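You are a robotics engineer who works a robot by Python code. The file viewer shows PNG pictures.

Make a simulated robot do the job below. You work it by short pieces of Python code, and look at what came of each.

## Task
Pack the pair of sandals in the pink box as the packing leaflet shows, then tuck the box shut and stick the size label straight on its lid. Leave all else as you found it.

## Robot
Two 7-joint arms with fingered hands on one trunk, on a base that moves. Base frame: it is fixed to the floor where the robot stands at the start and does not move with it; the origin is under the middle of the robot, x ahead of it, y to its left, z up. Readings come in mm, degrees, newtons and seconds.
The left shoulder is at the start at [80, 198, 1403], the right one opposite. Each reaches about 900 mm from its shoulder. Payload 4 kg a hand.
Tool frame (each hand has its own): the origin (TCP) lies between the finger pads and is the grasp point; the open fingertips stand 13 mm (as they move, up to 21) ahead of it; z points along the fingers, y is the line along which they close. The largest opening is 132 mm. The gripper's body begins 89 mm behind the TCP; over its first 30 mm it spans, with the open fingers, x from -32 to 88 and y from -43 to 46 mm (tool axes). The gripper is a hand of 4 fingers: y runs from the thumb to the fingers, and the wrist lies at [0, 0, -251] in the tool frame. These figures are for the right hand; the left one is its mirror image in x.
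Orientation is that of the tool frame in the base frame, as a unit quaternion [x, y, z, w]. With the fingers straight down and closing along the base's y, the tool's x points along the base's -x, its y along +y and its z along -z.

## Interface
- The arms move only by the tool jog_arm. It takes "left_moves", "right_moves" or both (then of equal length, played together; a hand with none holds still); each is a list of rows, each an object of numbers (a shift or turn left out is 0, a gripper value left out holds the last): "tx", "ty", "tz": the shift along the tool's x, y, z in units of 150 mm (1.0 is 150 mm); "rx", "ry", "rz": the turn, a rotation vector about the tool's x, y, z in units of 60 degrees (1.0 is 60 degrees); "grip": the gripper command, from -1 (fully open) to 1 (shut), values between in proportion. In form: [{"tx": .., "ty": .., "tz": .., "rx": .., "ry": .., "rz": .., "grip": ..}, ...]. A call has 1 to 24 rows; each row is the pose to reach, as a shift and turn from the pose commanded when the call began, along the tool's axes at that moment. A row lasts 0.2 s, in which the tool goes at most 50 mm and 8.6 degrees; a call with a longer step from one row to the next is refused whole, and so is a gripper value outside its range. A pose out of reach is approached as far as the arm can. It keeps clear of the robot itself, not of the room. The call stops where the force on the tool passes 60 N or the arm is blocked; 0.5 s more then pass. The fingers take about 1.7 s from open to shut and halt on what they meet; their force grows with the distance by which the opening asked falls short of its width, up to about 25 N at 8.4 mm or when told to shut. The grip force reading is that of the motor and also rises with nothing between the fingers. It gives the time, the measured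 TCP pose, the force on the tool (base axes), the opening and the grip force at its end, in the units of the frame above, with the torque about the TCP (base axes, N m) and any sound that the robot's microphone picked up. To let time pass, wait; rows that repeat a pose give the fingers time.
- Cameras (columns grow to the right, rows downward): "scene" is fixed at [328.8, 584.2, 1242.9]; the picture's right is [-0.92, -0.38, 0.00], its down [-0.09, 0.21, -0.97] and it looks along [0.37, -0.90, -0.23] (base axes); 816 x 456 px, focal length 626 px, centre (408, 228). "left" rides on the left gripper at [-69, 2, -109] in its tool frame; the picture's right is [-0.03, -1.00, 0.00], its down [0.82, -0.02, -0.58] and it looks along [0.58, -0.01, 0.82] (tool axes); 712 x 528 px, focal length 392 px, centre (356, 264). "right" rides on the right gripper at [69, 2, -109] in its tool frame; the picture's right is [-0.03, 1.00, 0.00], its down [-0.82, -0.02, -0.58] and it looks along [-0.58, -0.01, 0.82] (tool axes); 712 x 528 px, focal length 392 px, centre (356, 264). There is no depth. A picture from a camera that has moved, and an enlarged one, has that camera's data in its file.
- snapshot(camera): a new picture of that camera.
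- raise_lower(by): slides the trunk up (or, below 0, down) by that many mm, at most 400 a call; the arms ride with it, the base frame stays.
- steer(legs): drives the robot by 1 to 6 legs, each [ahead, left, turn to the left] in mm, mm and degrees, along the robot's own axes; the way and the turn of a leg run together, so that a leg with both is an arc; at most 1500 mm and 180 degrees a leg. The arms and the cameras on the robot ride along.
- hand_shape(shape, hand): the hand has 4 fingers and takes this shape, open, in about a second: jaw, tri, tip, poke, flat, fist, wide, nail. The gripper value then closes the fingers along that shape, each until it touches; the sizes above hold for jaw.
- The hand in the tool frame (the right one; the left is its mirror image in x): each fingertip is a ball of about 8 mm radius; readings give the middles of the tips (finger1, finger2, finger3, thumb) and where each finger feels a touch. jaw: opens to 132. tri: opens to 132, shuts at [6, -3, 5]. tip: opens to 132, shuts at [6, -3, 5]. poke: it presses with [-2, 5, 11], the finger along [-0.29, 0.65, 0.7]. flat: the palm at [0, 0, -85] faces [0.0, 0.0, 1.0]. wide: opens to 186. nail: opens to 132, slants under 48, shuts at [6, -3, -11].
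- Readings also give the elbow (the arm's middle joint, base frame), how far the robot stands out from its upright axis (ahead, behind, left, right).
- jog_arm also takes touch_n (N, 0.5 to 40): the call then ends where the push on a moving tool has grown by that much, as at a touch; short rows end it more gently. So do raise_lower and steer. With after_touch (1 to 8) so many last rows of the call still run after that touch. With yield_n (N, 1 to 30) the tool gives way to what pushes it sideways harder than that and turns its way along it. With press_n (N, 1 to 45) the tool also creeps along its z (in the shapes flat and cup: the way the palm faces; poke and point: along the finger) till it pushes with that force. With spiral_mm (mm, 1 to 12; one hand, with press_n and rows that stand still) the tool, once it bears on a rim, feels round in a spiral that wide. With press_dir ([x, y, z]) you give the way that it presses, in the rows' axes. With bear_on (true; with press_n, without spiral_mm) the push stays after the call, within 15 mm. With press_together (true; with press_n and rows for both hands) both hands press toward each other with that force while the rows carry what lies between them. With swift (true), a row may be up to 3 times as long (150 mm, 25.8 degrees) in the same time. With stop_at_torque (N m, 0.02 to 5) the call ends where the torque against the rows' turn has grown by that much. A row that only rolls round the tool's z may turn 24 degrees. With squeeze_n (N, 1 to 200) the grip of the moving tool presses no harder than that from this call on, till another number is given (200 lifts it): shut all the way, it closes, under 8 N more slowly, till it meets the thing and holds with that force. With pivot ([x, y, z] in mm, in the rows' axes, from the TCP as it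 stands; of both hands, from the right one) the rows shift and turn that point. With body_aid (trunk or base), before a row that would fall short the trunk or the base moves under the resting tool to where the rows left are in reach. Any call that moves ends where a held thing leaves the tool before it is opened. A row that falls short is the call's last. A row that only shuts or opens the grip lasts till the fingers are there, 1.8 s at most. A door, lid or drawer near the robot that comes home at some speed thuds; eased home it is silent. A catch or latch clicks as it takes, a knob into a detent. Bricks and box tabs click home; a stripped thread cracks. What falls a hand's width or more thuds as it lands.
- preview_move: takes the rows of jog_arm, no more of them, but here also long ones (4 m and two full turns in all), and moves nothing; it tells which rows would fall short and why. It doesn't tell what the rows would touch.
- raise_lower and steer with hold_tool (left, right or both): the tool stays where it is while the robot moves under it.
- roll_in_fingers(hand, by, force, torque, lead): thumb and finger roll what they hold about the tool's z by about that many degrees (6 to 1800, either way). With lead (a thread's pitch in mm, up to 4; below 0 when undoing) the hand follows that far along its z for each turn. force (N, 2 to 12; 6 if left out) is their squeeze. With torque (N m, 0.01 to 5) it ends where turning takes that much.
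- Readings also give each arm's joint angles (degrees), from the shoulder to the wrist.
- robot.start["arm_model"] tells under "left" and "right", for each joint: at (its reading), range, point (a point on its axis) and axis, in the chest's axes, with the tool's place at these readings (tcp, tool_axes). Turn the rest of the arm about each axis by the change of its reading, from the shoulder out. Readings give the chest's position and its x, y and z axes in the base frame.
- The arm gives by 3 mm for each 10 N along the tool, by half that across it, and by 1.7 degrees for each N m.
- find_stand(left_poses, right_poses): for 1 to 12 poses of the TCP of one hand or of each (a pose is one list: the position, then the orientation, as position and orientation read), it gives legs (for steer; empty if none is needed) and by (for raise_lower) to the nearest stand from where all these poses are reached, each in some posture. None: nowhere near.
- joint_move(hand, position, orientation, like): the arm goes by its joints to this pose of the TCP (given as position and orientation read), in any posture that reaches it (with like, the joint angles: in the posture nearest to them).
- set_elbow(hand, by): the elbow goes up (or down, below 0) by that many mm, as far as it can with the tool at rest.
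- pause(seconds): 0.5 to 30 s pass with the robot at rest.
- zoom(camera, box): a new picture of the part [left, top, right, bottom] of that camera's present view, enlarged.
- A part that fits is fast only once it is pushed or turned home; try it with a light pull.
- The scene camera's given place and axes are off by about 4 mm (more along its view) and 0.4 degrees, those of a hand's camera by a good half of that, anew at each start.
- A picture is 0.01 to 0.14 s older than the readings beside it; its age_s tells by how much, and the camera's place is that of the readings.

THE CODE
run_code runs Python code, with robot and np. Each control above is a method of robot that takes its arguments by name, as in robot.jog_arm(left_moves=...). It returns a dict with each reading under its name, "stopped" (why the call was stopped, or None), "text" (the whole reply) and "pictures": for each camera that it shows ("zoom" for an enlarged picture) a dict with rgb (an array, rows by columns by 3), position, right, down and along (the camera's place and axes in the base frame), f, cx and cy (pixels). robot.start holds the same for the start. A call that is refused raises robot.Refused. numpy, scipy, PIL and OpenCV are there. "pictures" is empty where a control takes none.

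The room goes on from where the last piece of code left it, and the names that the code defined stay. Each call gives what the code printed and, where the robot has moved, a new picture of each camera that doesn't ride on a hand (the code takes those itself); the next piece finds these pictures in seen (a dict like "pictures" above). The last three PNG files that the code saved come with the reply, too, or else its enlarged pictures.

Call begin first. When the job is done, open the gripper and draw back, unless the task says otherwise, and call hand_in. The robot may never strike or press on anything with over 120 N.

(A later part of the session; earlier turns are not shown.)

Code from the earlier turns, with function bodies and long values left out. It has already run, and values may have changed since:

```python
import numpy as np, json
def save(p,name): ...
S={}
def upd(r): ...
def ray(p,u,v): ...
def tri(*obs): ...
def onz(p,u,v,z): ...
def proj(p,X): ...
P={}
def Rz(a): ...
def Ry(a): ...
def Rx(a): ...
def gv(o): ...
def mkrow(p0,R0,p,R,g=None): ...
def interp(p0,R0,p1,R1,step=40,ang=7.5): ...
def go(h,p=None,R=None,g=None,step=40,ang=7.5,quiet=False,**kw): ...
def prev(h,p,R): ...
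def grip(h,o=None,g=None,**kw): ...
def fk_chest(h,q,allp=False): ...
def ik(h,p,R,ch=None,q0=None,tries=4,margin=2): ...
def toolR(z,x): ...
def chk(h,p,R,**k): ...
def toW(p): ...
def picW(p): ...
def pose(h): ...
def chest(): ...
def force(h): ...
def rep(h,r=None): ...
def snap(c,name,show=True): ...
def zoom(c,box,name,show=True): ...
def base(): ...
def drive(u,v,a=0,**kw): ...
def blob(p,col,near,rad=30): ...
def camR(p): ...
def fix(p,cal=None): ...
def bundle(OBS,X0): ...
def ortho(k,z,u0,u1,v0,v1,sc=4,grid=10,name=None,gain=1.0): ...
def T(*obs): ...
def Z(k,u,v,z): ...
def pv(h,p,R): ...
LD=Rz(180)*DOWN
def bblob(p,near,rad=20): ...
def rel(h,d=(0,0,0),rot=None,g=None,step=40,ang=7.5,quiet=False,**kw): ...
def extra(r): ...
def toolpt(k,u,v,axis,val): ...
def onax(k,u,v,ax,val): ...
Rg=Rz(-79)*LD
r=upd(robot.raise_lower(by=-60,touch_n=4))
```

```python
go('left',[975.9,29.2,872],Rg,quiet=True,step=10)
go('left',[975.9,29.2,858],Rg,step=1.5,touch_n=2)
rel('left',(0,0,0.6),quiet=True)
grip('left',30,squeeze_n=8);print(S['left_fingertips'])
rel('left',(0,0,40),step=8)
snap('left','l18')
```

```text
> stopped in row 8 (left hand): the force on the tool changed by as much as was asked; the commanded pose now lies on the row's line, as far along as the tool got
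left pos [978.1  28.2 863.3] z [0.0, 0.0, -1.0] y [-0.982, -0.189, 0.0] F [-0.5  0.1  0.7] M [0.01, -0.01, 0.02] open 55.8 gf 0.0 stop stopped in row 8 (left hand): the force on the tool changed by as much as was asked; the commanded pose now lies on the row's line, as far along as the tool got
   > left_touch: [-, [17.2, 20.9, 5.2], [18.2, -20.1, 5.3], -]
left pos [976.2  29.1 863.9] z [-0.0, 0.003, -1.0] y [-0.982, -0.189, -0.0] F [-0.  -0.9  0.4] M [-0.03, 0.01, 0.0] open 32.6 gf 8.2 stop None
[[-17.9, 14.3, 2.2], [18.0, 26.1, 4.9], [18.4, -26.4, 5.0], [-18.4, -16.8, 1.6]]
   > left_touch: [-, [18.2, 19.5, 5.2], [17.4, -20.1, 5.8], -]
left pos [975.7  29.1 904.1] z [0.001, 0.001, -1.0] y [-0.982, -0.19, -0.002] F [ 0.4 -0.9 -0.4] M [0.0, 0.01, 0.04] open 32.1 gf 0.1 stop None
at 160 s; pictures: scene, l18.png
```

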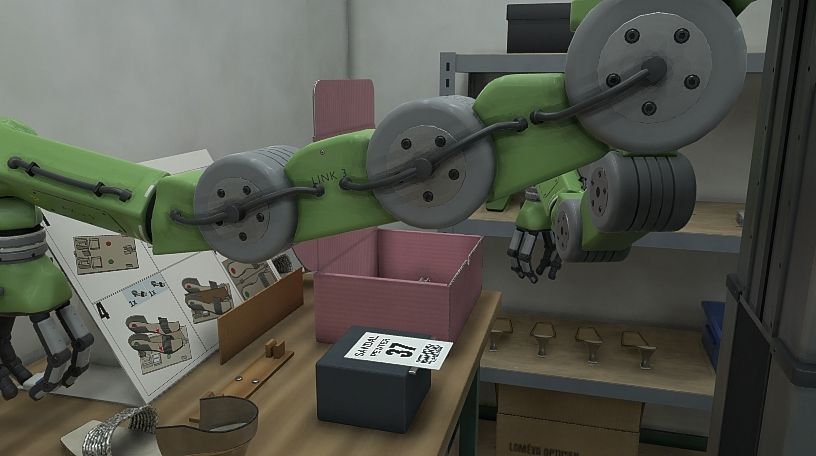

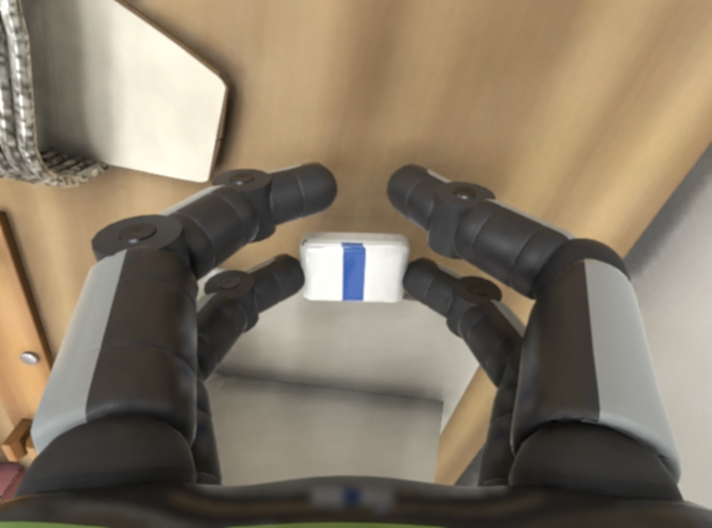

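```python
grip('left',25,squeeze_n=8)
rel('left',(-10,15,60),quiet=True)
r=upd(robot.raise_lower(by=60));extra(r)
go('left',[860,70,1020],Rg,quiet=True)
r=upd(robot.raise_lower(by=95,hold_tool='left'));extra(r);print(chest()[0])
R2=Rz(-90)*LD
go('left',[610,80,1010],R2,quiet=True)
go('left',[610,80,880],R2,step=25)
go('left',[610,80,858],R2,step=1.5,touch_n=2)
snap('left','l18')
```

```text
> left_touch: [-, [17.8, 20.1, 6.7], [18.1, -19.9, 6.0], -]
left pos [975.6  28.9 904. ] z [-0.001, 0.001, -1.0] y [-0.982, -0.189, 0.001] F [ 0.5 -0.4 -0.1] M [0.01, 0.01, 0.01] open 25.4 gf 0.0 stop None
   > left_touch: [-, [18.4, 20.3, 6.4], [17.8, -19.6, 5.8], -]
   > left_touch: [-, [18.2, 20.6, 6.3], [17.6, -20.5, 6.2], -]
   > right hand out of reach, approached as far as the arm can: row 1
[ 270.3 -149.4 1365.8]
   > left_touch: [-, [18.2, 19.9, 5.8], [17.4, -19.4, 5.9], -]
left pos [606.1  78.2 882. ] z [-0.004, -0.001, -1.0] y [-1.0, -0.008, 0.004] F [ 0.1 -0.4 -0.2] M [-0.01, 0.01, 0.0] open 26.3 gf 0.2 stop None
   > left_touch: [-, [18.4, 19.8, 6.0], [17.9, -19.4, 6.5], -]
   > stopped in row 14 (left hand): the force on the tool changed by as much as was asked; the commanded pose now lies on the row's line, as far along as the tool got
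left pos [611.2  80.1 864.5] z [0.003, 0.003, -1.0] y [-1.0, 0.001, -0.003] F [ 0.5 -0.6  1.2] M [-0.05, 0.05, -0.01] open 26.2 gf 0.0 stop stopped in row 14 (left hand): the force on the tool changed by as much as was asked; the commanded pose now lies on the row's line, as far along as the tool got
at 175 s; pictures: scene, l18.png
```

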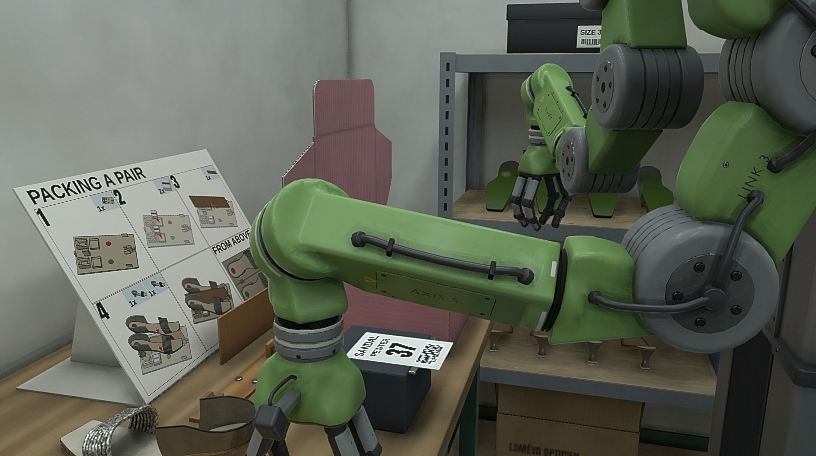

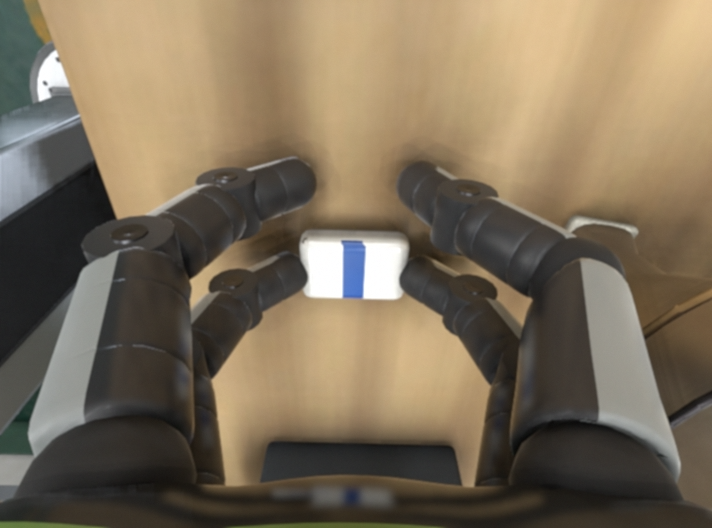

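```python
rel('left',(0,0,0.5),quiet=True)
grip('left',50,squeeze_n=8)
rel('left',(-3,0,30),step=10,quiet=True)
rel('left',(-10,0,50),quiet=True)
r=upd(robot.raise_lower(by=50));extra(r);print(chest()[0])
Rt=Ry(-12)*LD
go('left',[615,62,980],Rt,quiet=True)
go('left',[615,62,910],Rt,g=gv(42))
snap('left','l19');ortho('l19',858,560,660,10,110,sc=6,name='o1')
```

```text
> left_touch: [-, [18.4, 20.0, 3.2], [17.6, -19.6, 2.9], -]
left pos [611.9  80.1 866.1] z [0.004, 0.004, -1.0] y [-1.0, 0.001, -0.004] F [-0.1  0.1 -0.3] M [-0.04, 0.0, 0.02] open 46.6 gf 0.2 stop None
[ 269.6 -149.5 1410.6]
   > stopped in row 3 (left hand): the arm was blocked (arm near the robot's body); the commanded pose is now the measured one
left pos [599.4  78.7 995.1] z [0.01, -0.007, -1.0] y [-0.996, -0.093, -0.009] F [ 0.1 -0.  -0.8] M [-0.02, 0.0, 0.0] open 49.3 gf 0.0 stop stopped in row 3 (left hand): the arm was blocked (arm near the robot's body); the commanded pose is now the measured one
   > stopped in row 2 (left hand): the arm was blocked (arm near the robot's body); the commanded pose is now the measured one
left pos [598.5  79.4 993.8] z [0.01, -0.007, -1.0] y [-0.993, -0.118, -0.009] F [ 0.7  0.4 -0.9] M [-0.02, -0.01, -0.03] open 36.3 gf 7.8 stop stopped in row 2 (left hand): the arm was blocked (arm near the robot's body); the commanded pose is now the measured one
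at 183 s; pictures: scene, l19.png, o1.png
```

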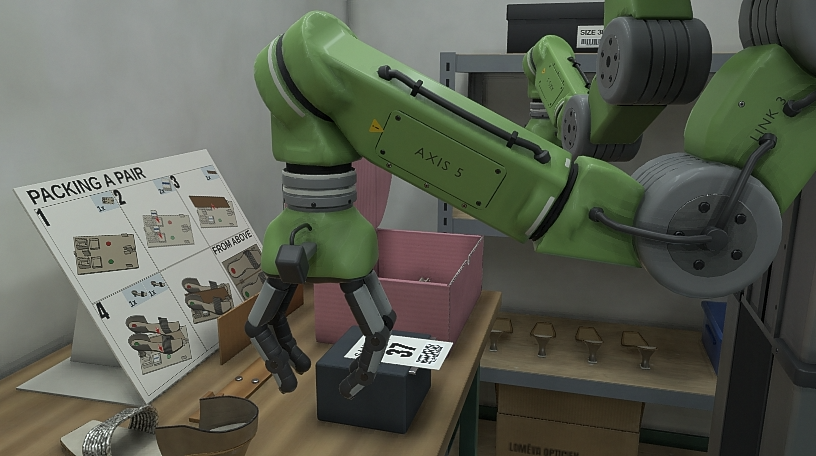

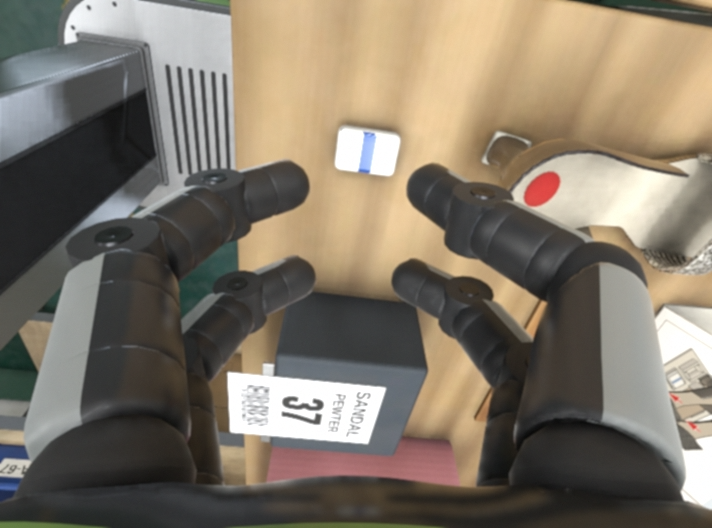

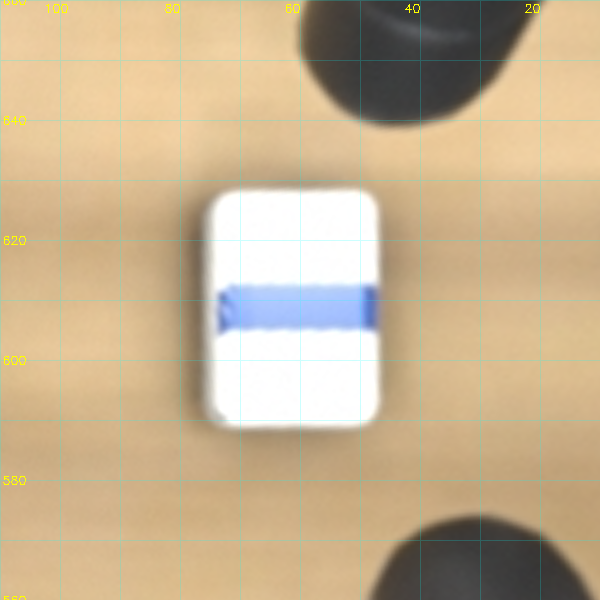

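```python
drive(200,-190,0)
rep('left');rep('right')
go('left',[610,61,1000],R2,quiet=True)
print(pv('left',[615,61,970],Rt))
go('left',[615,61,970],Rt,quiet=True)
go('left',[615,61,910],Rt,g=gv(42))
snap('left','l19');ortho('l19',858,560,660,10,110,sc=6,name='o1')
```

```text
> the left upper arm leant on something, up to 11 N
base [ 199.4 -195.2    0. ] None
left pos [528.9  30.  995.1] z [0.016, -0.004, -1.0] y [-0.993, -0.114, -0.015] F [-2.  -0.3 -0.1] M [0.05, -0.01, 0.0] open 41.6 gf 0.0 stop None
right pos [ 389.8 -729.7 1018. ] z [0.002, 0.004, -1.0] y [0.709, 0.706, 0.004] F [0.4 0.4 0.4] M [0.01, -0.02, -0.02] open 29.2 gf 0.1 stop None
   > left hand out of reach, approached as far as the arm can: row 1 (row 1: the arm would meet the robot's body; short by 27.0 mm and 2.0 degrees)
   > stopped in row 1 (left hand): the arm was blocked (arm near the robot's body); the commanded pose is now the measured one
left pos [532.4  33.6 993.8] z [0.013, -0.007, -1.0] y [-0.993, -0.114, -0.012] F [-0.8  0.2 -0.2] M [0.01, -0.01, 0.01] open 41.6 gf 0.1 stop stopped in row 1 (left hand): the arm was blocked (arm near the robot's body); the commanded pose is now the measured one
left hand would fall short: row 1 (row 1: the arm would meet the robot's body; short by 89.0 mm and 83.0 degrees; another posture of the arm reaches the last pose; with body_aid the robot looks for a place from which the rows are in reach)
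   > stopped in row 1 (left hand): the arm was blocked (arm near the robot's body); the commanded pose is now the measured one
left pos [532.7  33.8 993.3] z [0.013, -0.01, -1.0] y [-0.993, -0.114, -0.011] F [ 0.7  0.  -0.5] M [0.01, -0.02, 0.03] open 41.6 gf 0.0 stop stopped in row 1 (left hand): the arm was blocked (arm near the robot's body); the commanded pose is now the measured one
   > stopped in row 1 (left hand): the arm was blocked (arm near the robot's body); the commanded pose is now the measured one
left pos [532.6  33.8 994.6] z [0.01, -0.01, -1.0] y [-0.993, -0.114, -0.009] F [ 1.1  0.1 -0.6] M [-0.01, -0.05, 0.0] open 41.6 gf 0.1 stop stopped in row 1 (left hand): the arm was blocked (arm near the robot's body); the commanded pose is now the measured one
at 187 s; pictures: scene, l19.png, o1.png
```

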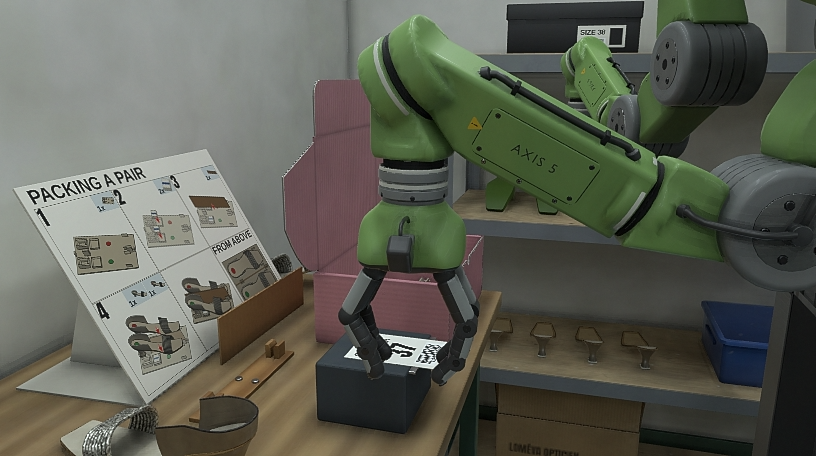

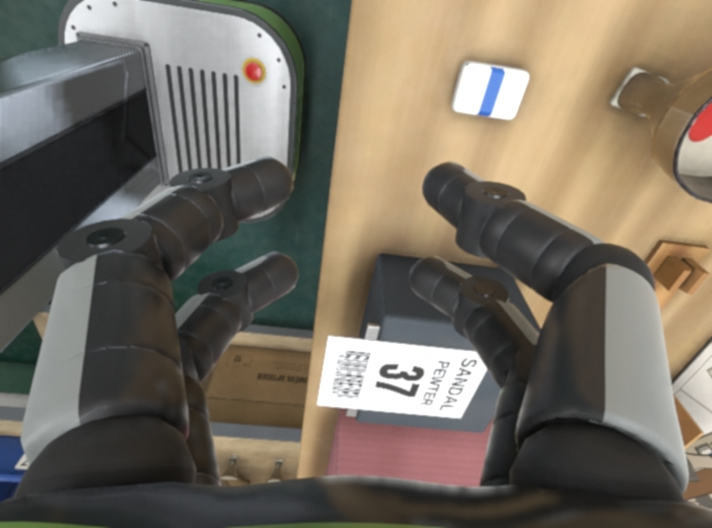

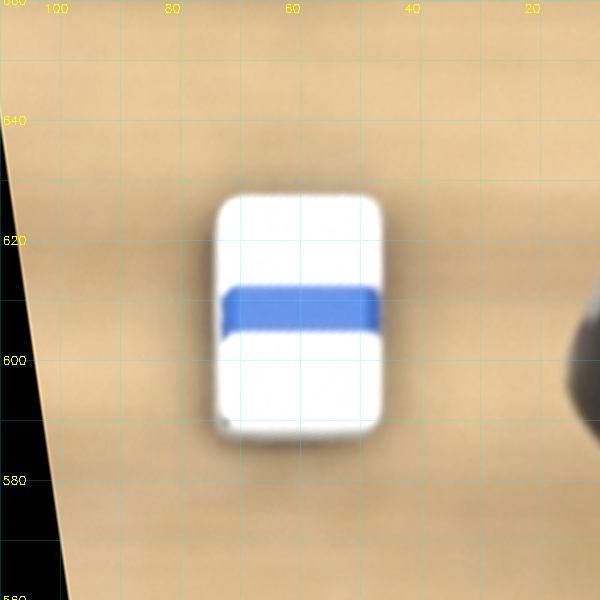

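```python
print(S['left_joint angles'],toW(S['left_elbow']),chest()[0])
print(fk_chest('left',S['left_joint angles'],True)[2])
p,R=pose('left')
for d in[(40,0,0),(0,40,0),(30,30,0),(0,0,30),(0,0,-30),(0,-40,0),(-30,0,0)]:
    print(d,pv('left',p+d,R))
```

```text
[7.8, -45.2, 61.3, 101.8, 109.2, 161.0, -72.3] [ 245.1   -4.4 1136.8] [ 202.7 -195.8 1404.5]
[[  78.8  197.7  100.2]
 [  78.9  197.7    0.2]
 [ -39.1  181.5 -118.2]
 [  41.4  192.5 -269.5]
 [ 143.6  206.5 -255.6]
 [ 325.2  231.4 -158.3]
 [ 326.1  230.8 -228.3]]
(40, 0, 0) every row is in reach
(0, 40, 0) left hand would fall short: row 1 (row 1: the arm would meet the robot's body; short by 40.0 mm and 0.0 degrees; another posture of the arm reaches the last pose; with body_aid the robot looks for a place from which the rows are in reach)
(30, 30, 0) left hand would fall short: row 1 (row 1: the arm would meet the robot's body; short by 43.0 mm and 0.0 degrees; another posture of the arm reaches the last pose; with body_aid the robot looks for a place from which the rows are in reach)
(0, 0, 30) left hand would fall short: row 1 (row 1: the arm would meet the robot's body; short by 27.0 mm and 0.0 degrees; no clear posture reaches the last pose from here; it does with the base 71.0 mm ahead and 71.0 to the left; it does with the tool turned by [3.0, -15.0, 0.0] degrees about the base axes; with body_aid the robot looks for a place from which the rows are in reach)
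(0, 0, -30) every row is in reach
(0, -40, 0) every row is in reach
(-30, 0, 0) left hand would fall short: row 1 (row 1: the arm would meet the robot's body; short by 29.0 mm and 0.0 degrees; no clear posture reaches the last pose from here; it does with the base 71.0 mm ahead and 71.0 to the left; it does with the tool turned by [-8.0, -13.0, 0.0] degrees about the base axes; with body_aid the robot looks for a place from which the rows are in reach)
at 187 s; pictures: scene
```

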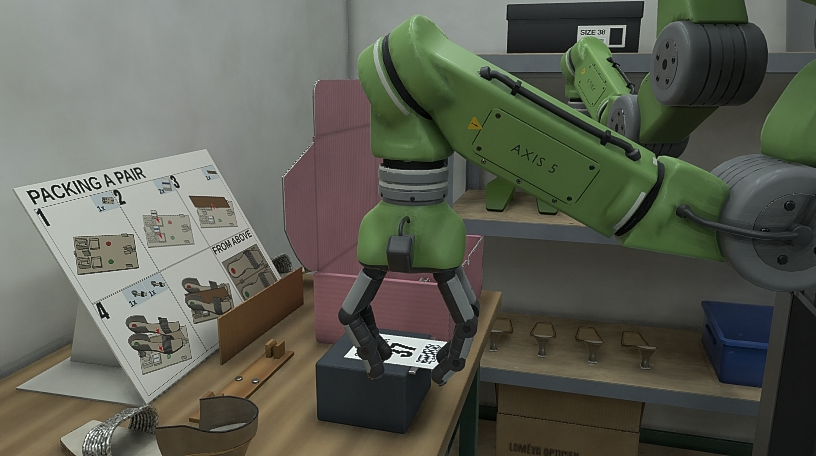

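```python
def sgo(h,p,R=None,**kw):
    R=pose(h)[1] if R is None else R
    t=pv(h,p,R)
    if 'short' in t: print('NOT MOVED',t);raise RuntimeError('reach')
    return go(h,p,R,**kw)
sgo('left',[590,25,990],quiet=True);print(S['left_joint angles'])
sgo('left',[625,45,980],R2,quiet=True);print(S['left_joint angles'])
sgo('left',[625,55,965],LD,quiet=True);print(S['left_joint angles'])
print(pv('left',[618,60,866],Rt))
sgo('left',[618,60,910],Rt);print(S['left_joint angles'])
snap('left','l19');ortho('l19',858,560,660,10,110,sc=6,name='o1')
```

```text
[4.7, -34.8, 62.3, 87.5, 116.5, 152.7, -61.9]
[7.4, -26.9, 61.7, 77.7, 120.6, 147.1, -66.5]
[8.8, -17.9, 42.6, 89.6, 116.4, 152.2, 17.9]
every row is in reach
left pos [615.3  60.3 911.7] z [0.207, -0.002, -0.978] y [-0.002, -1.0, 0.002] F [-0.1  0.7 -1. ] M [0.01, -0.0, 0.0] open 41.6 gf 0.0 stop None
[11.9, -19.3, 21.0, 106.0, 142.7, 118.1, 38.8]
at 193 s; pictures: scene, l19.png, o1.png
```

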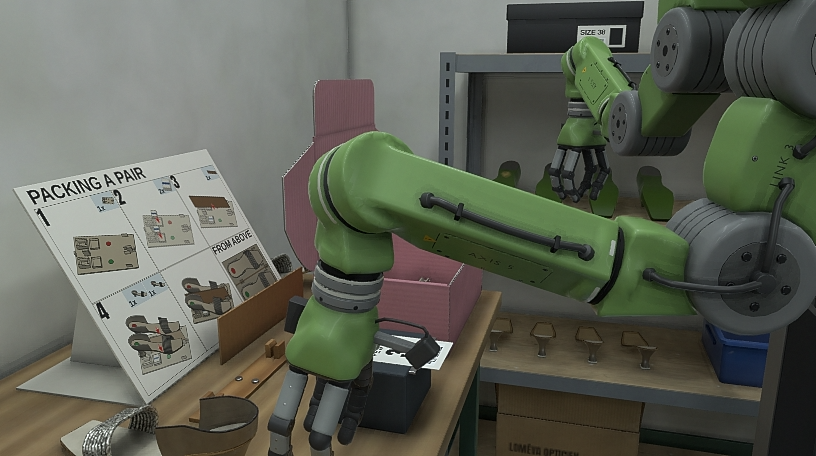

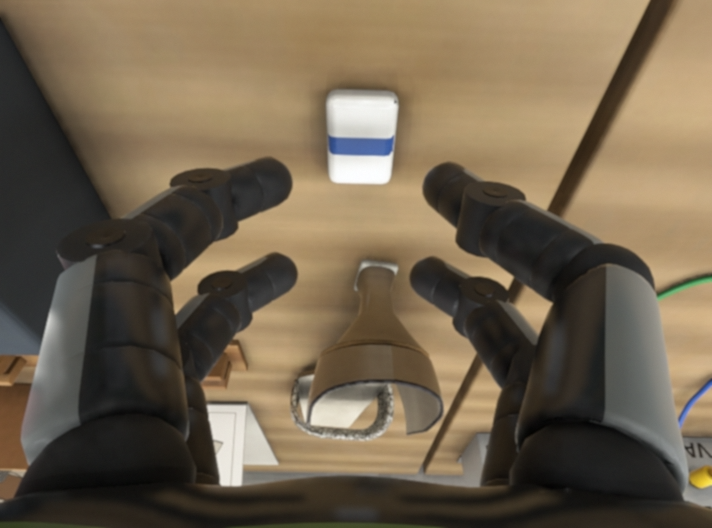

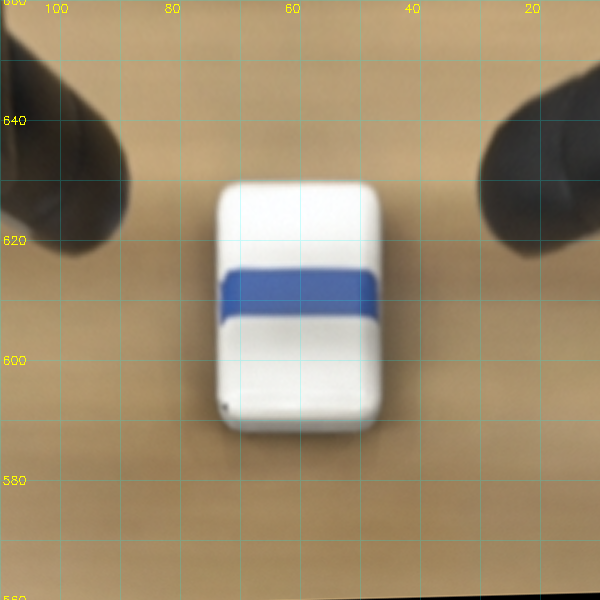

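```python
sgo('left',[619.6,60,876],Rt,quiet=True,step=12)
go('left',[619.6,60,860],Rt,step=1.5,touch_n=2)
rel('left',(0,0,0.6),quiet=True)
grip('left',17,squeeze_n=8);print(S['left_fingertips'])
rel('left',(0,0,40),step=8)
snap('left','l20')
```

```text
> left_touch: [[-22.8, 29.1, 14.0], -, -, -]
   > stopped in row 6 (left hand): the force on the tool changed by as much as was asked; the commanded pose now lies on the row's line, as far along as the tool got
left pos [620.7  61.2 868.1] z [0.207, 0.0, -0.978] y [0.002, -1.0, 0.0] F [-0.6 -0.1  0.5] M [-0.04, -0.01, 0.02] open 41.9 gf 0.1 stop stopped in row 6 (left hand): the force on the tool changed by as much as was asked; the commanded pose now lies on the row's line, as far along as the tool got
   > left_touch: [[-18.6, 14.0, 4.6], -, -, [-18.0, -13.5, 4.7]]
left pos [621.6  60.8 870.1] z [0.207, 0.002, -0.978] y [0.004, -1.0, -0.001] F [-0.2 -0.2  0.2] M [-0.01, 0.04, 0.01] open 22.2 gf 8.1 stop None
[[-17.8, 20.7, 5.2], [17.3, 6.4, 1.6], [18.5, -7.4, 0.2], [-17.8, -19.1, 5.5]]
   > left_touch: [[-19.3, 13.7, 5.0], -, -, [-18.4, -14.4, 5.2]]
left pos [619.5  59.3 909.5] z [0.209, 0.002, -0.978] y [0.004, -1.0, -0.001] F [0.2 0.7 0.1] M [0.01, 0.01, -0.01] open 21.7 gf 7.4 stop None
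at 198 s; pictures: scene, l20.png
```

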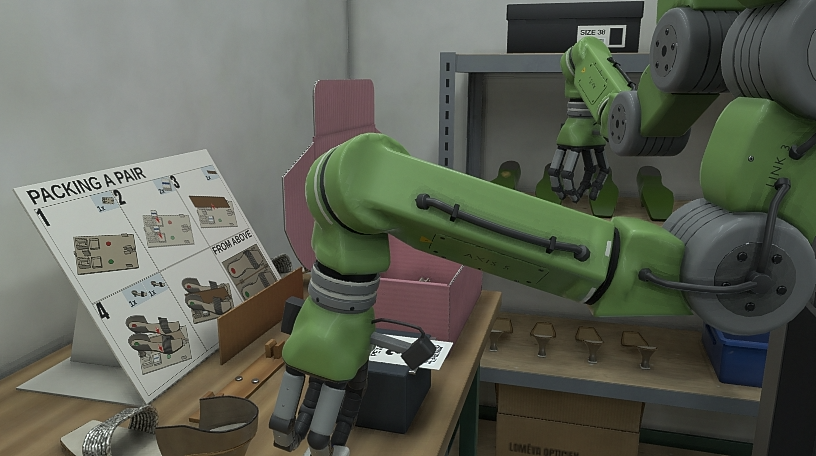

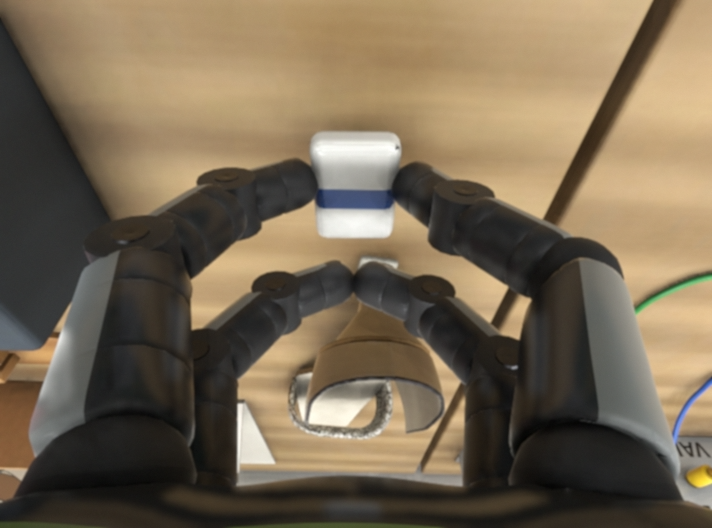

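```python
sgo('left',[630,40,1010],Rt,quiet=True)
sgo('left',[660,-372,1010],Rt,quiet=True,step=30)
sgo('left',[700,-372,960],Rt,step=20)
snap('left','l21');ortho('l21',855,570,770,-480,-280,sc=4,name='o1');print(S['left_joint angles'])
print(pv('left',[720,-372,878],Rt))
```

```text
> left_touch: [[-18.9, 14.2, 4.7], -, -, [-18.9, -14.2, 5.0]]
left pos [ 699.1 -373.3  962.2] z [0.205, -0.0, -0.979] y [-0.0, -1.0, 0.0] F [ 0.4 -0.5 -0.1] M [-0.02, -0.01, 0.02] open 21.6 gf 8.2 stop None
[-45.6, 30.5, 7.0, 67.1, 131.6, 118.2, 94.2]
every row is in reach
at 204 s; pictures: scene, l21.png, o1.png
```

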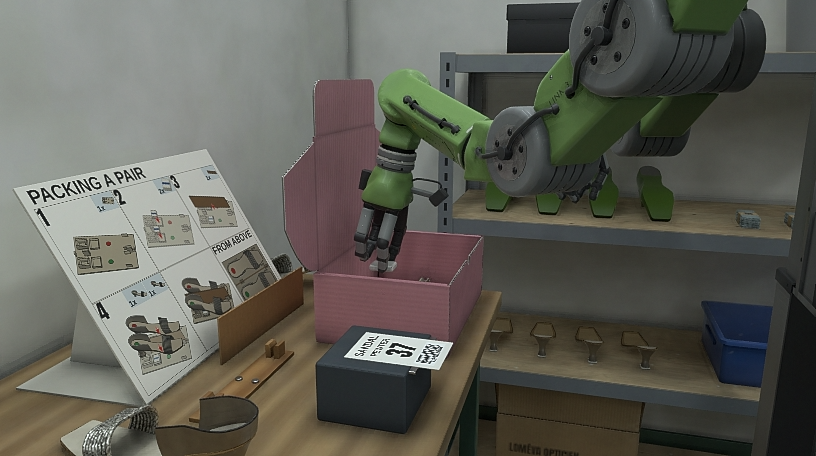

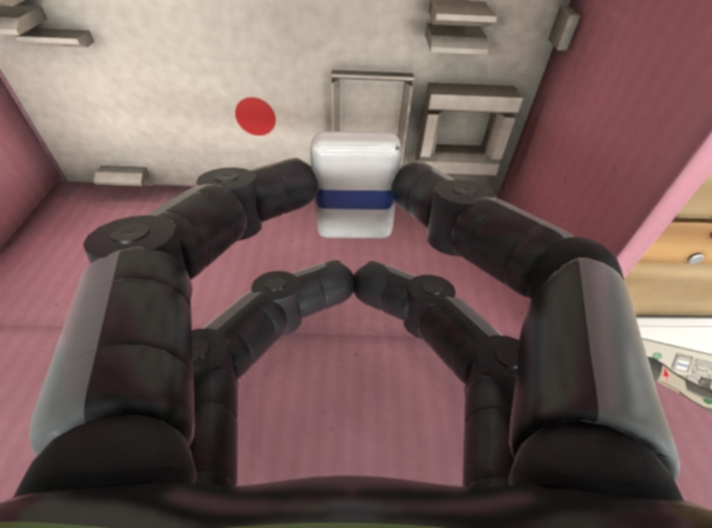

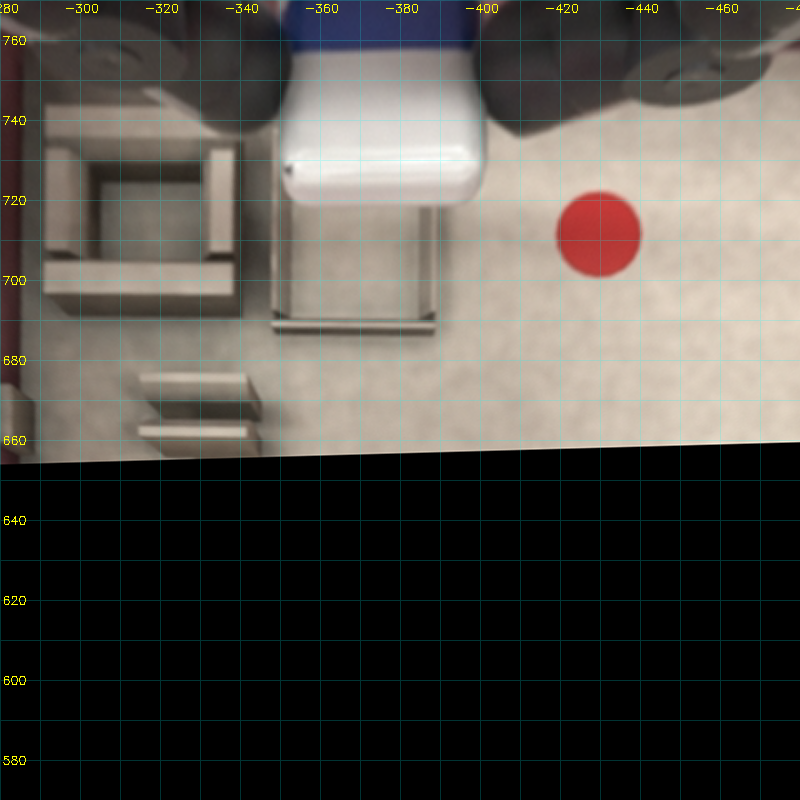

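```python
sgo('left',[721,-368.5,925],Rt,step=15,quiet=True,touch_n=3)
sgo('left',[721.5,-368.5,895],Rt,step=10,touch_n=3)
snap('left','l22');ortho('l22',856,660,770,-440,-290,sc=5,name='o1')
t,R=pose('left');print('sachet',[Z('l22',u,v,t[2]-9) for u,v in[(355,199),(356,146),(356,238)]])
```

```text
> left_touch: [[-19.1, 14.1, 5.1], -, -, [-17.5, -14.2, 5.4]]
left pos [ 721.6 -370.7  896.4] z [0.207, -0.002, -0.978] y [-0.002, -1.0, 0.002] F [-0.6  0.2 -0.3] M [-0.04, 0.01, 0.0] open 21.6 gf 8.4 stop None
sachet [array([ 707.5, -374.2,  887.4]), array([ 688.6, -374.4,  887.4]), array([ 724.7, -373.5,  887.4])]
at 208 s; pictures: scene, l22.png, o1.png
```

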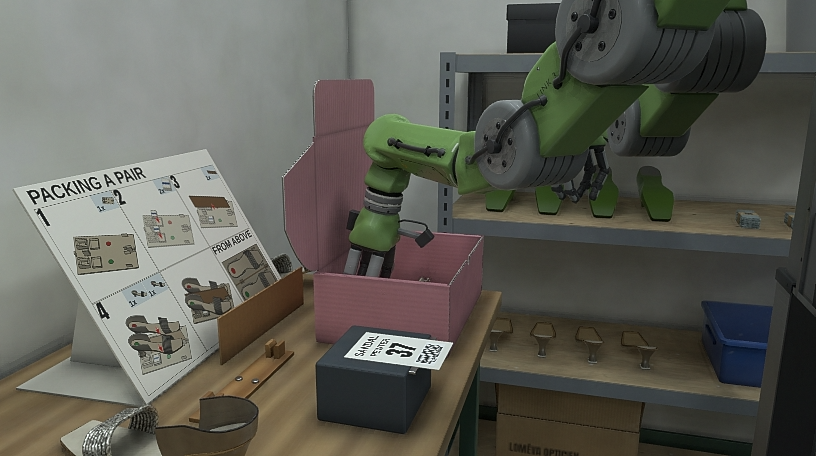

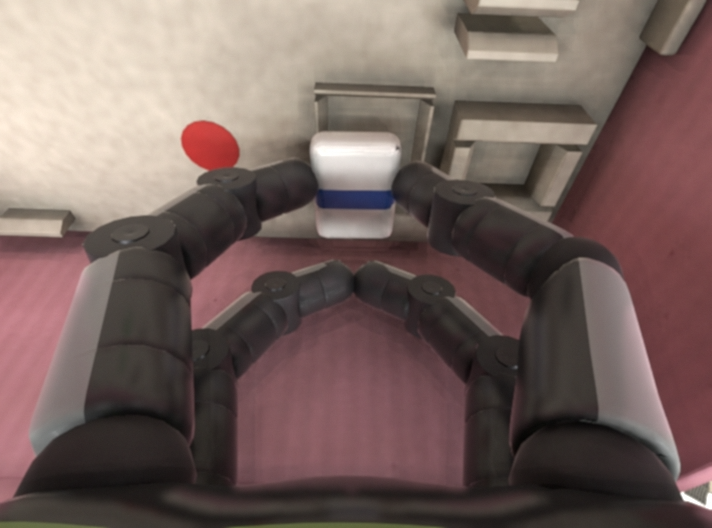

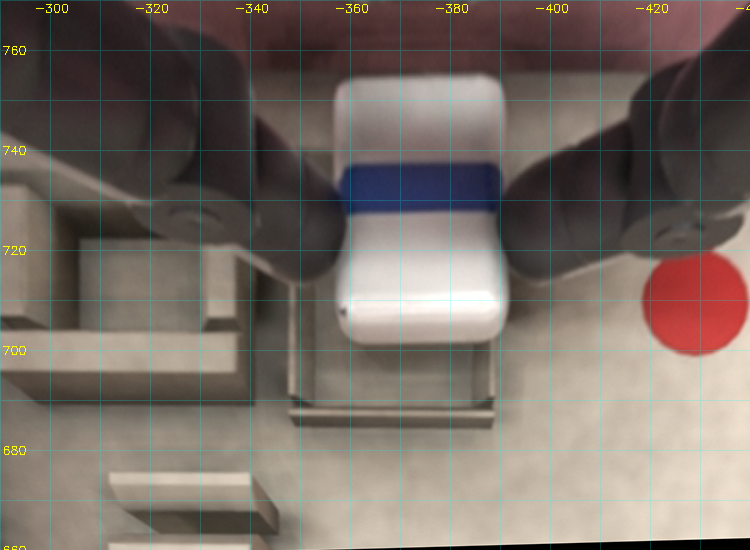

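```python
print(P['l22']['pose'][0],toolpt('l22',355,199,2,6))
rel('left',(3,4.5,-8),quiet=True,touch_n=3)
snap('left','l22');ortho('l22',856,660,770,-440,-290,sc=5,name='o1')
t,R=pose('left');print(t,'sachet',[Z('l22',u,v,t[2]-9) for u,v in[(355,199),(356,146),(356,238)]])
```

```text
[ 721.6 -370.7  896.4] [-15.6   3.5   6. ]
[ 724.7 -366.9  888.3] sachet [array([ 711.9, -369.5,  879.3]), array([ 692.9, -369.6,  879.3]), array([ 729.2, -368.7,  879.3])]
at 209 s; pictures: scene, l22.png, o1.png
```

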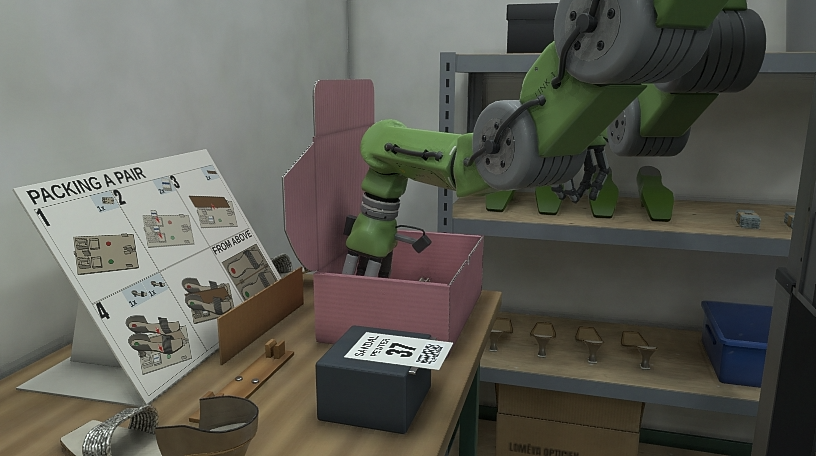

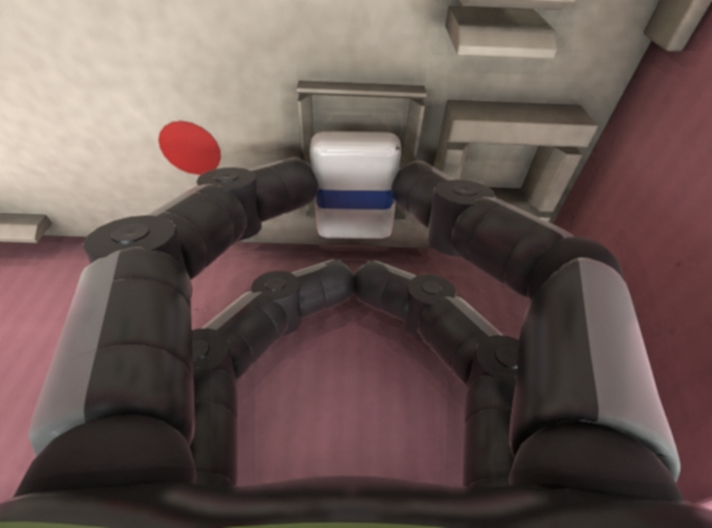

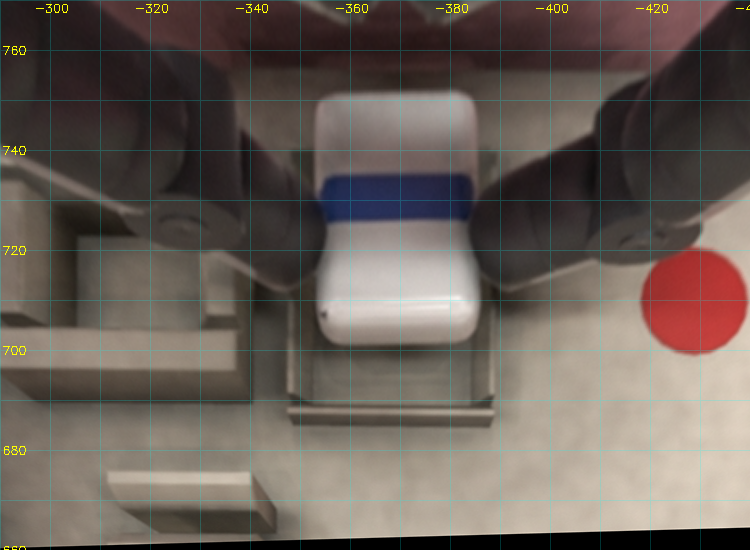

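```python
rel('left',(-0.5,0.5,-12),step=1.5,touch_n=2)
rel('left',(0,0,2),quiet=True)
grip('left',32)
rel('left',(-6,0,35),step=10,quiet=True)
rel('left',(-40,0,70),quiet=True,g=gv(60))
snap('left','l23')
```

```text
> left_touch: [[-18.8, 14.6, 5.1], -, -, [-19.4, -13.9, 4.8]]
   > stopped in row 7 (left hand): the force on the tool changed by as much as was asked; the commanded pose now lies on the row's line, as far along as the tool got
left pos [ 722.8 -368.1  881.5] z [0.207, -0.003, -0.978] y [-0.004, -1.0, 0.002] F [-0.   0.6  0.8] M [-0.01, 0.01, 0.03] open 21.6 gf 8.4 stop stopped in row 7 (left hand): the force on the tool changed by as much as was asked; the commanded pose now lies on the row's line, as far along as the tool got
   > left_touch: [-, -, -, [-23.0, -30.2, 7.9]]
left pos [ 724.6 -367.1  884.6] z [0.209, -0.003, -0.978] y [-0.002, -1.0, 0.002] F [-0.3 -1.4  0.8] M [0.0, 0.04, 0.04] open 30.6 gf 0.1 stop None
at 215 s; pictures: scene, l23.png
```

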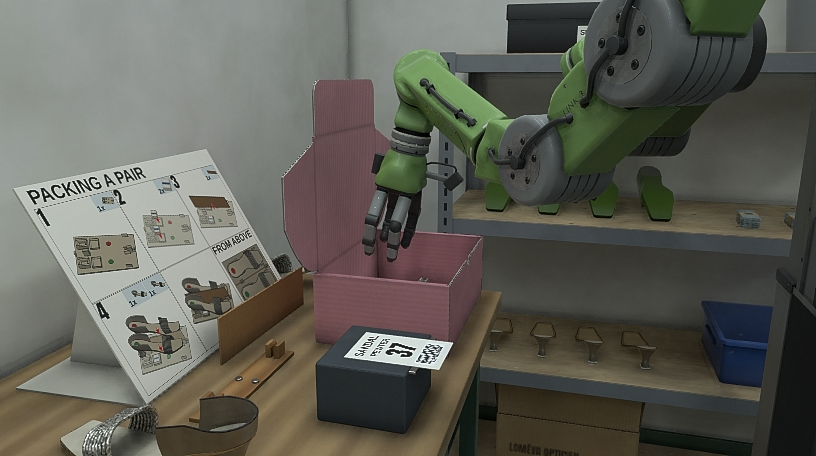

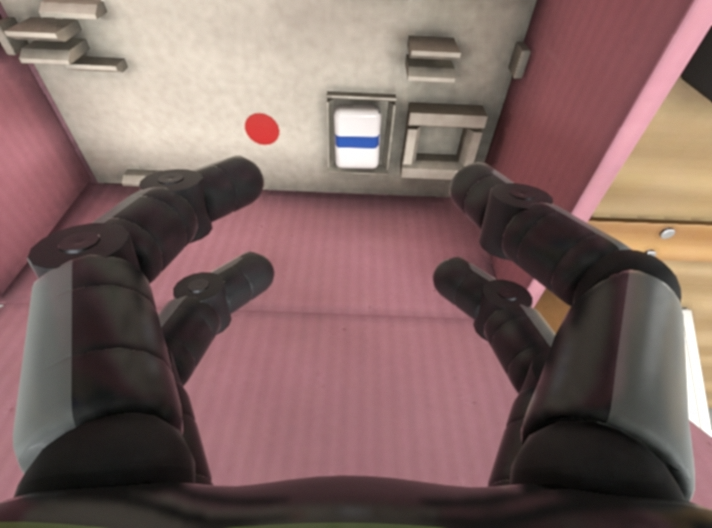

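```python
sgo('left',[650,-300,1030],LD,quiet=True)
sgo('left',[700,-60,1040],Rz(-45)*LD,quiet=True,g=gv(70))
sgo('left',[830,-70,1050],R2)
snap('left','l24');print(S['left_joint angles'])
```

```text
left pos [ 829.8  -67.4 1049.8] z [-0.007, 0.002, -1.0] y [-1.0, 0.001, 0.007] F [-0.2  0.6 -0.2] M [0.01, 0.01, -0.02] open 69.1 gf 0.0 stop None
[-7.1, 26.2, 48.6, 27.5, 133.9, 128.6, -38.9]
at 221 s; pictures: scene, l24.png
```

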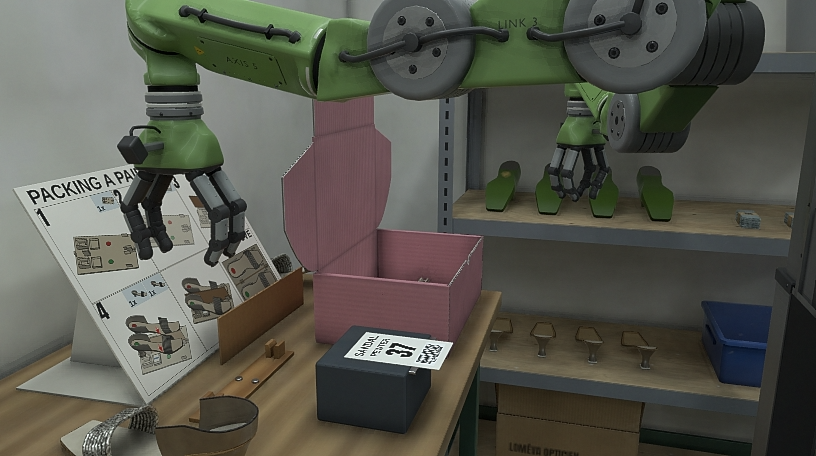

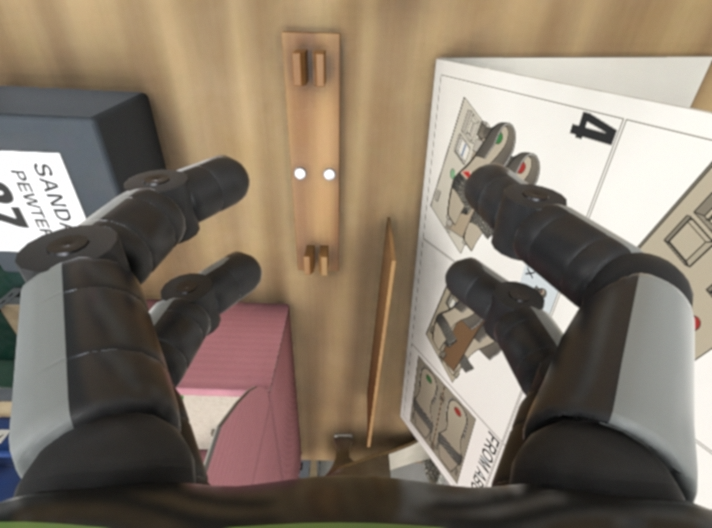

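```python
zoom('left',[330,200,450,470],'lz24')
sgo('left',[850,-110,1080],Rx(-28)*R2,g=gv(100))
snap('left','l25');print(S['left_joint angles'])
zoom('left',[280,170,500,340],'lz25')
```

```text
left pos [ 848.1 -109.7 1078.9] z [0.001, -0.474, -0.881] y [-1.0, -0.001, -0.001] F [-0.1 -0.2 -0.8] M [0.0, 0.0, 0.0] open 97.1 gf 0.0 stop None
[0.9, 31.2, 39.9, 31.5, 164.0, 126.6, -39.4]
at 222 s; pictures: scene, lz24.png, l25.png, lz25.png
```

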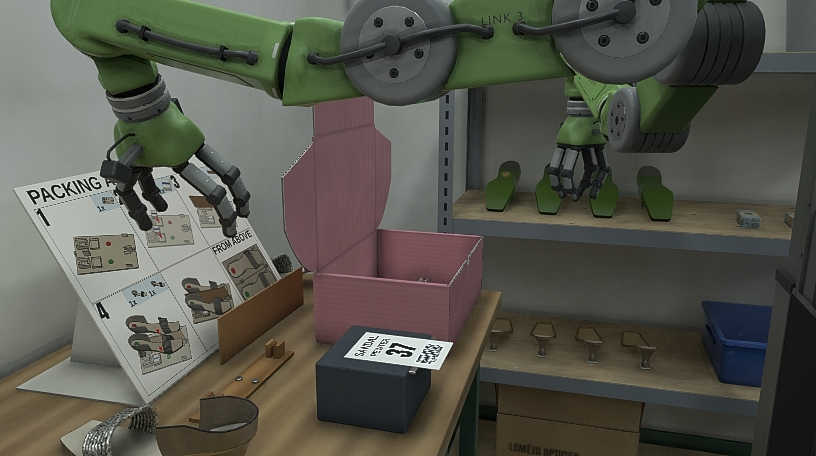

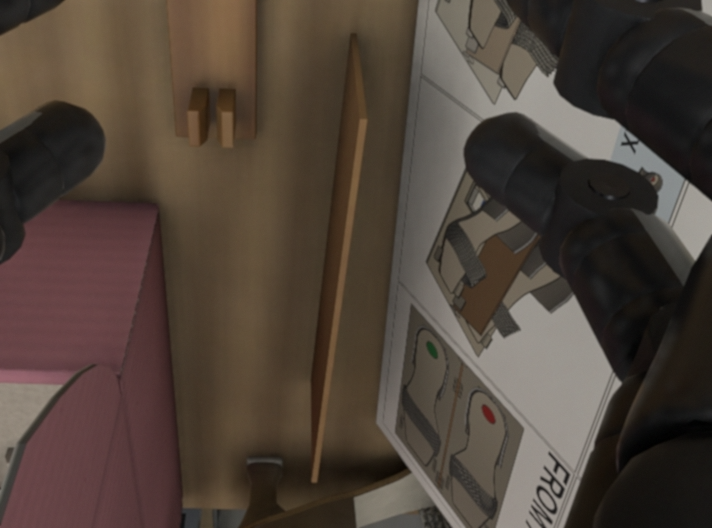

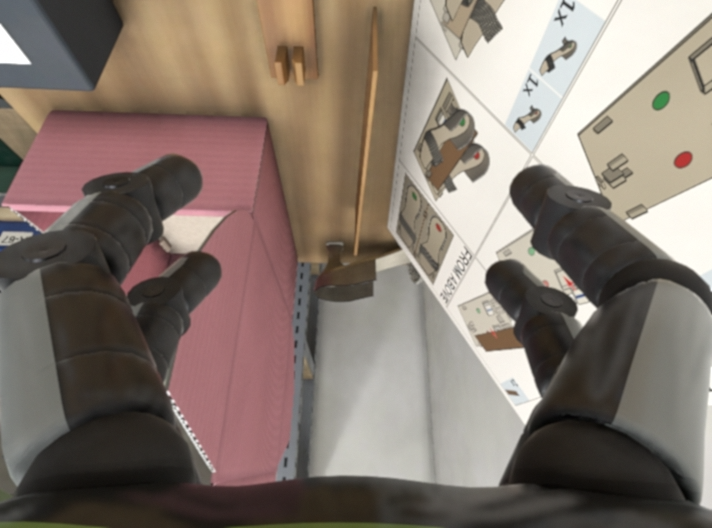

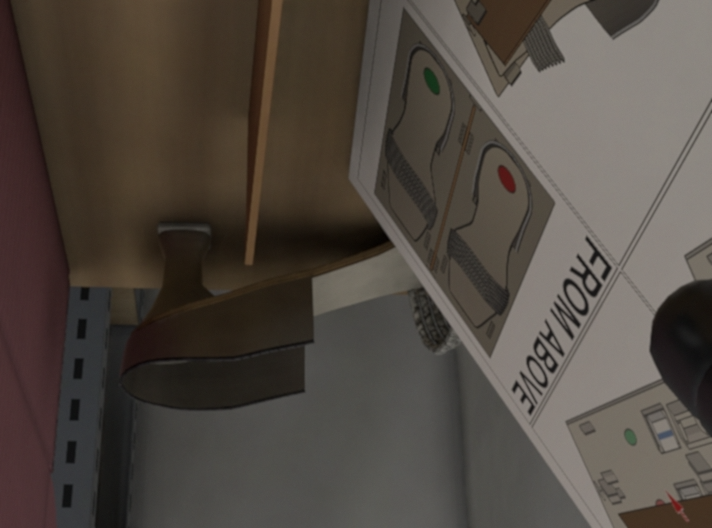

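```python
print('div near top',T(('lz24',363,120),('l25',375,68),('sz3',334,186),('r3',423,323)))
print('div near bot',T(('lz24',354,35),('l25',375.5,8),('sz3',340,298),('r3',417,284)))
print('div far top',T(('lz24',315.5,482),('lz25',249,264),('sz3',533,65)))
print([Z('lz24',363,120,z) for z in(915,920,925)],[Z('lz24',315.5,482,z) for z in(915,920,925)],Z('lz24',354,35,850))
print('heel',Z('lz25',158,230,851),Z('lz25',211,229,851),Z('lz24',247,460,851),Z('lz24',282,461,851))
print('table edge',Z('lz25',100,287,850))
print('leaflet R bottom',Z('lz25',350,177,851),Z('lz24',377,420,851))
print('cup back',onax('lz25',120,380,1,-525),'cup front',onax('lz25',313,343,1,-495))
print('box BL bottom',Z('lz24',160,205,851),Z('l25',266,118,851),Z('l25',50,112,851))
```

```text
div near top (array([ 859.1, -166.5,  918.4]), [1.3, 0.6, 1.2, 1.2])
div near bot (array([ 859.5, -166.2,  849.9]), [1.0, 2.0, 1.1, 0.8])
div far top (array([ 852.4, -420.4,  917.8]), [1.2, 1.5, 0.3])
[array([ 858.7, -167.4,  915. ]), array([ 858.1, -164. ,  920. ]), array([ 857.5, -160.5,  925. ])] [array([ 852.3, -423. ,  915. ]), array([ 851.9, -414.4,  920. ]), array([ 851.4, -405.7,  925. ])] [ 858.8 -165.4  850. ]
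heel [ 809.1 -517.2  851. ] [ 835.  -514.8  851. ] [ 808.6 -508.1  851. ] [ 833.5 -508.2  851. ]
table edge [ 775.1 -583.   850. ]
leaflet R bottom [ 897.9 -463.9  851. ] [ 896.3 -456.4  851. ]
cup back [ 794.9 -525.   927.2] cup front [ 882.9 -495.   919.3]
box BL bottom [ 763.3 -270.3  851. ] [ 762.  -273.7  851. ] [ 556.4 -274.5  851. ]
at 222 s; pictures: none, as the robot has not moved
```

```python
Rd=Rz(-1.5)*Rx(-20)*R2
sgo('left',[850,-110,1060],Rd,g=gv(34),quiet=True)
drive(220,-110,0)
tg=np.array([856.9,-245,897.]);zt=Rd.apply([0,0,1])
for s in(130,70,0):print(pv('left',tg-zt*s,Rd))
sgo('left',tg-zt*130,Rd,quiet=True)
sgo('left',tg-zt*65,Rd,step=20,touch_n=3)
snap('left','l26');print(S['left_joint angles'],S['left_fingertips'])
```

```text
base [ 224.1 -111.8   -0.2] None
every row is in reach
left hand would fall short: row 1 (row 1: joint 5 at its end (1 is at the shoulder); short by 61.0 mm and 0.0 degrees; another posture of the arm reaches the last pose; with body_aid the robot looks for a place from which the rows are in reach)
left hand would fall short: row 1 (row 1: joint 5 at its end (1 is at the shoulder); short by 138.0 mm and 0.0 degrees; the last pose is in reach with the trunk moved by -100.0 mm; with body_aid the robot looks for a place from which the rows are in reach)
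NOT MOVED left hand would fall short: row 1 (row 1: joint 5 at its end (1 is at the shoulder); short by 41.0 mm and 0.0 degrees; another posture of the arm reaches the last pose; with body_aid the robot looks for a place from which the rows are in reach)
Traceback (most recent call last):
  File "code53", line 8, in <module>
    sgo('left',tg-zt*65,Rd,step=20,touch_n=3)
    ~~~^^^^^^^^^^^^^^^^^^^^^^^^^^^^^^^^^^^^^^
  File "code44", line 5, in sgo
    if 'short' in t: print('NOT MOVED',t);raise RuntimeError('reach')
                                          ^^^^^^^^^^^^^^^^^^^^^^^^^^^
RuntimeError: reach
at 227 s; pictures: scene
```

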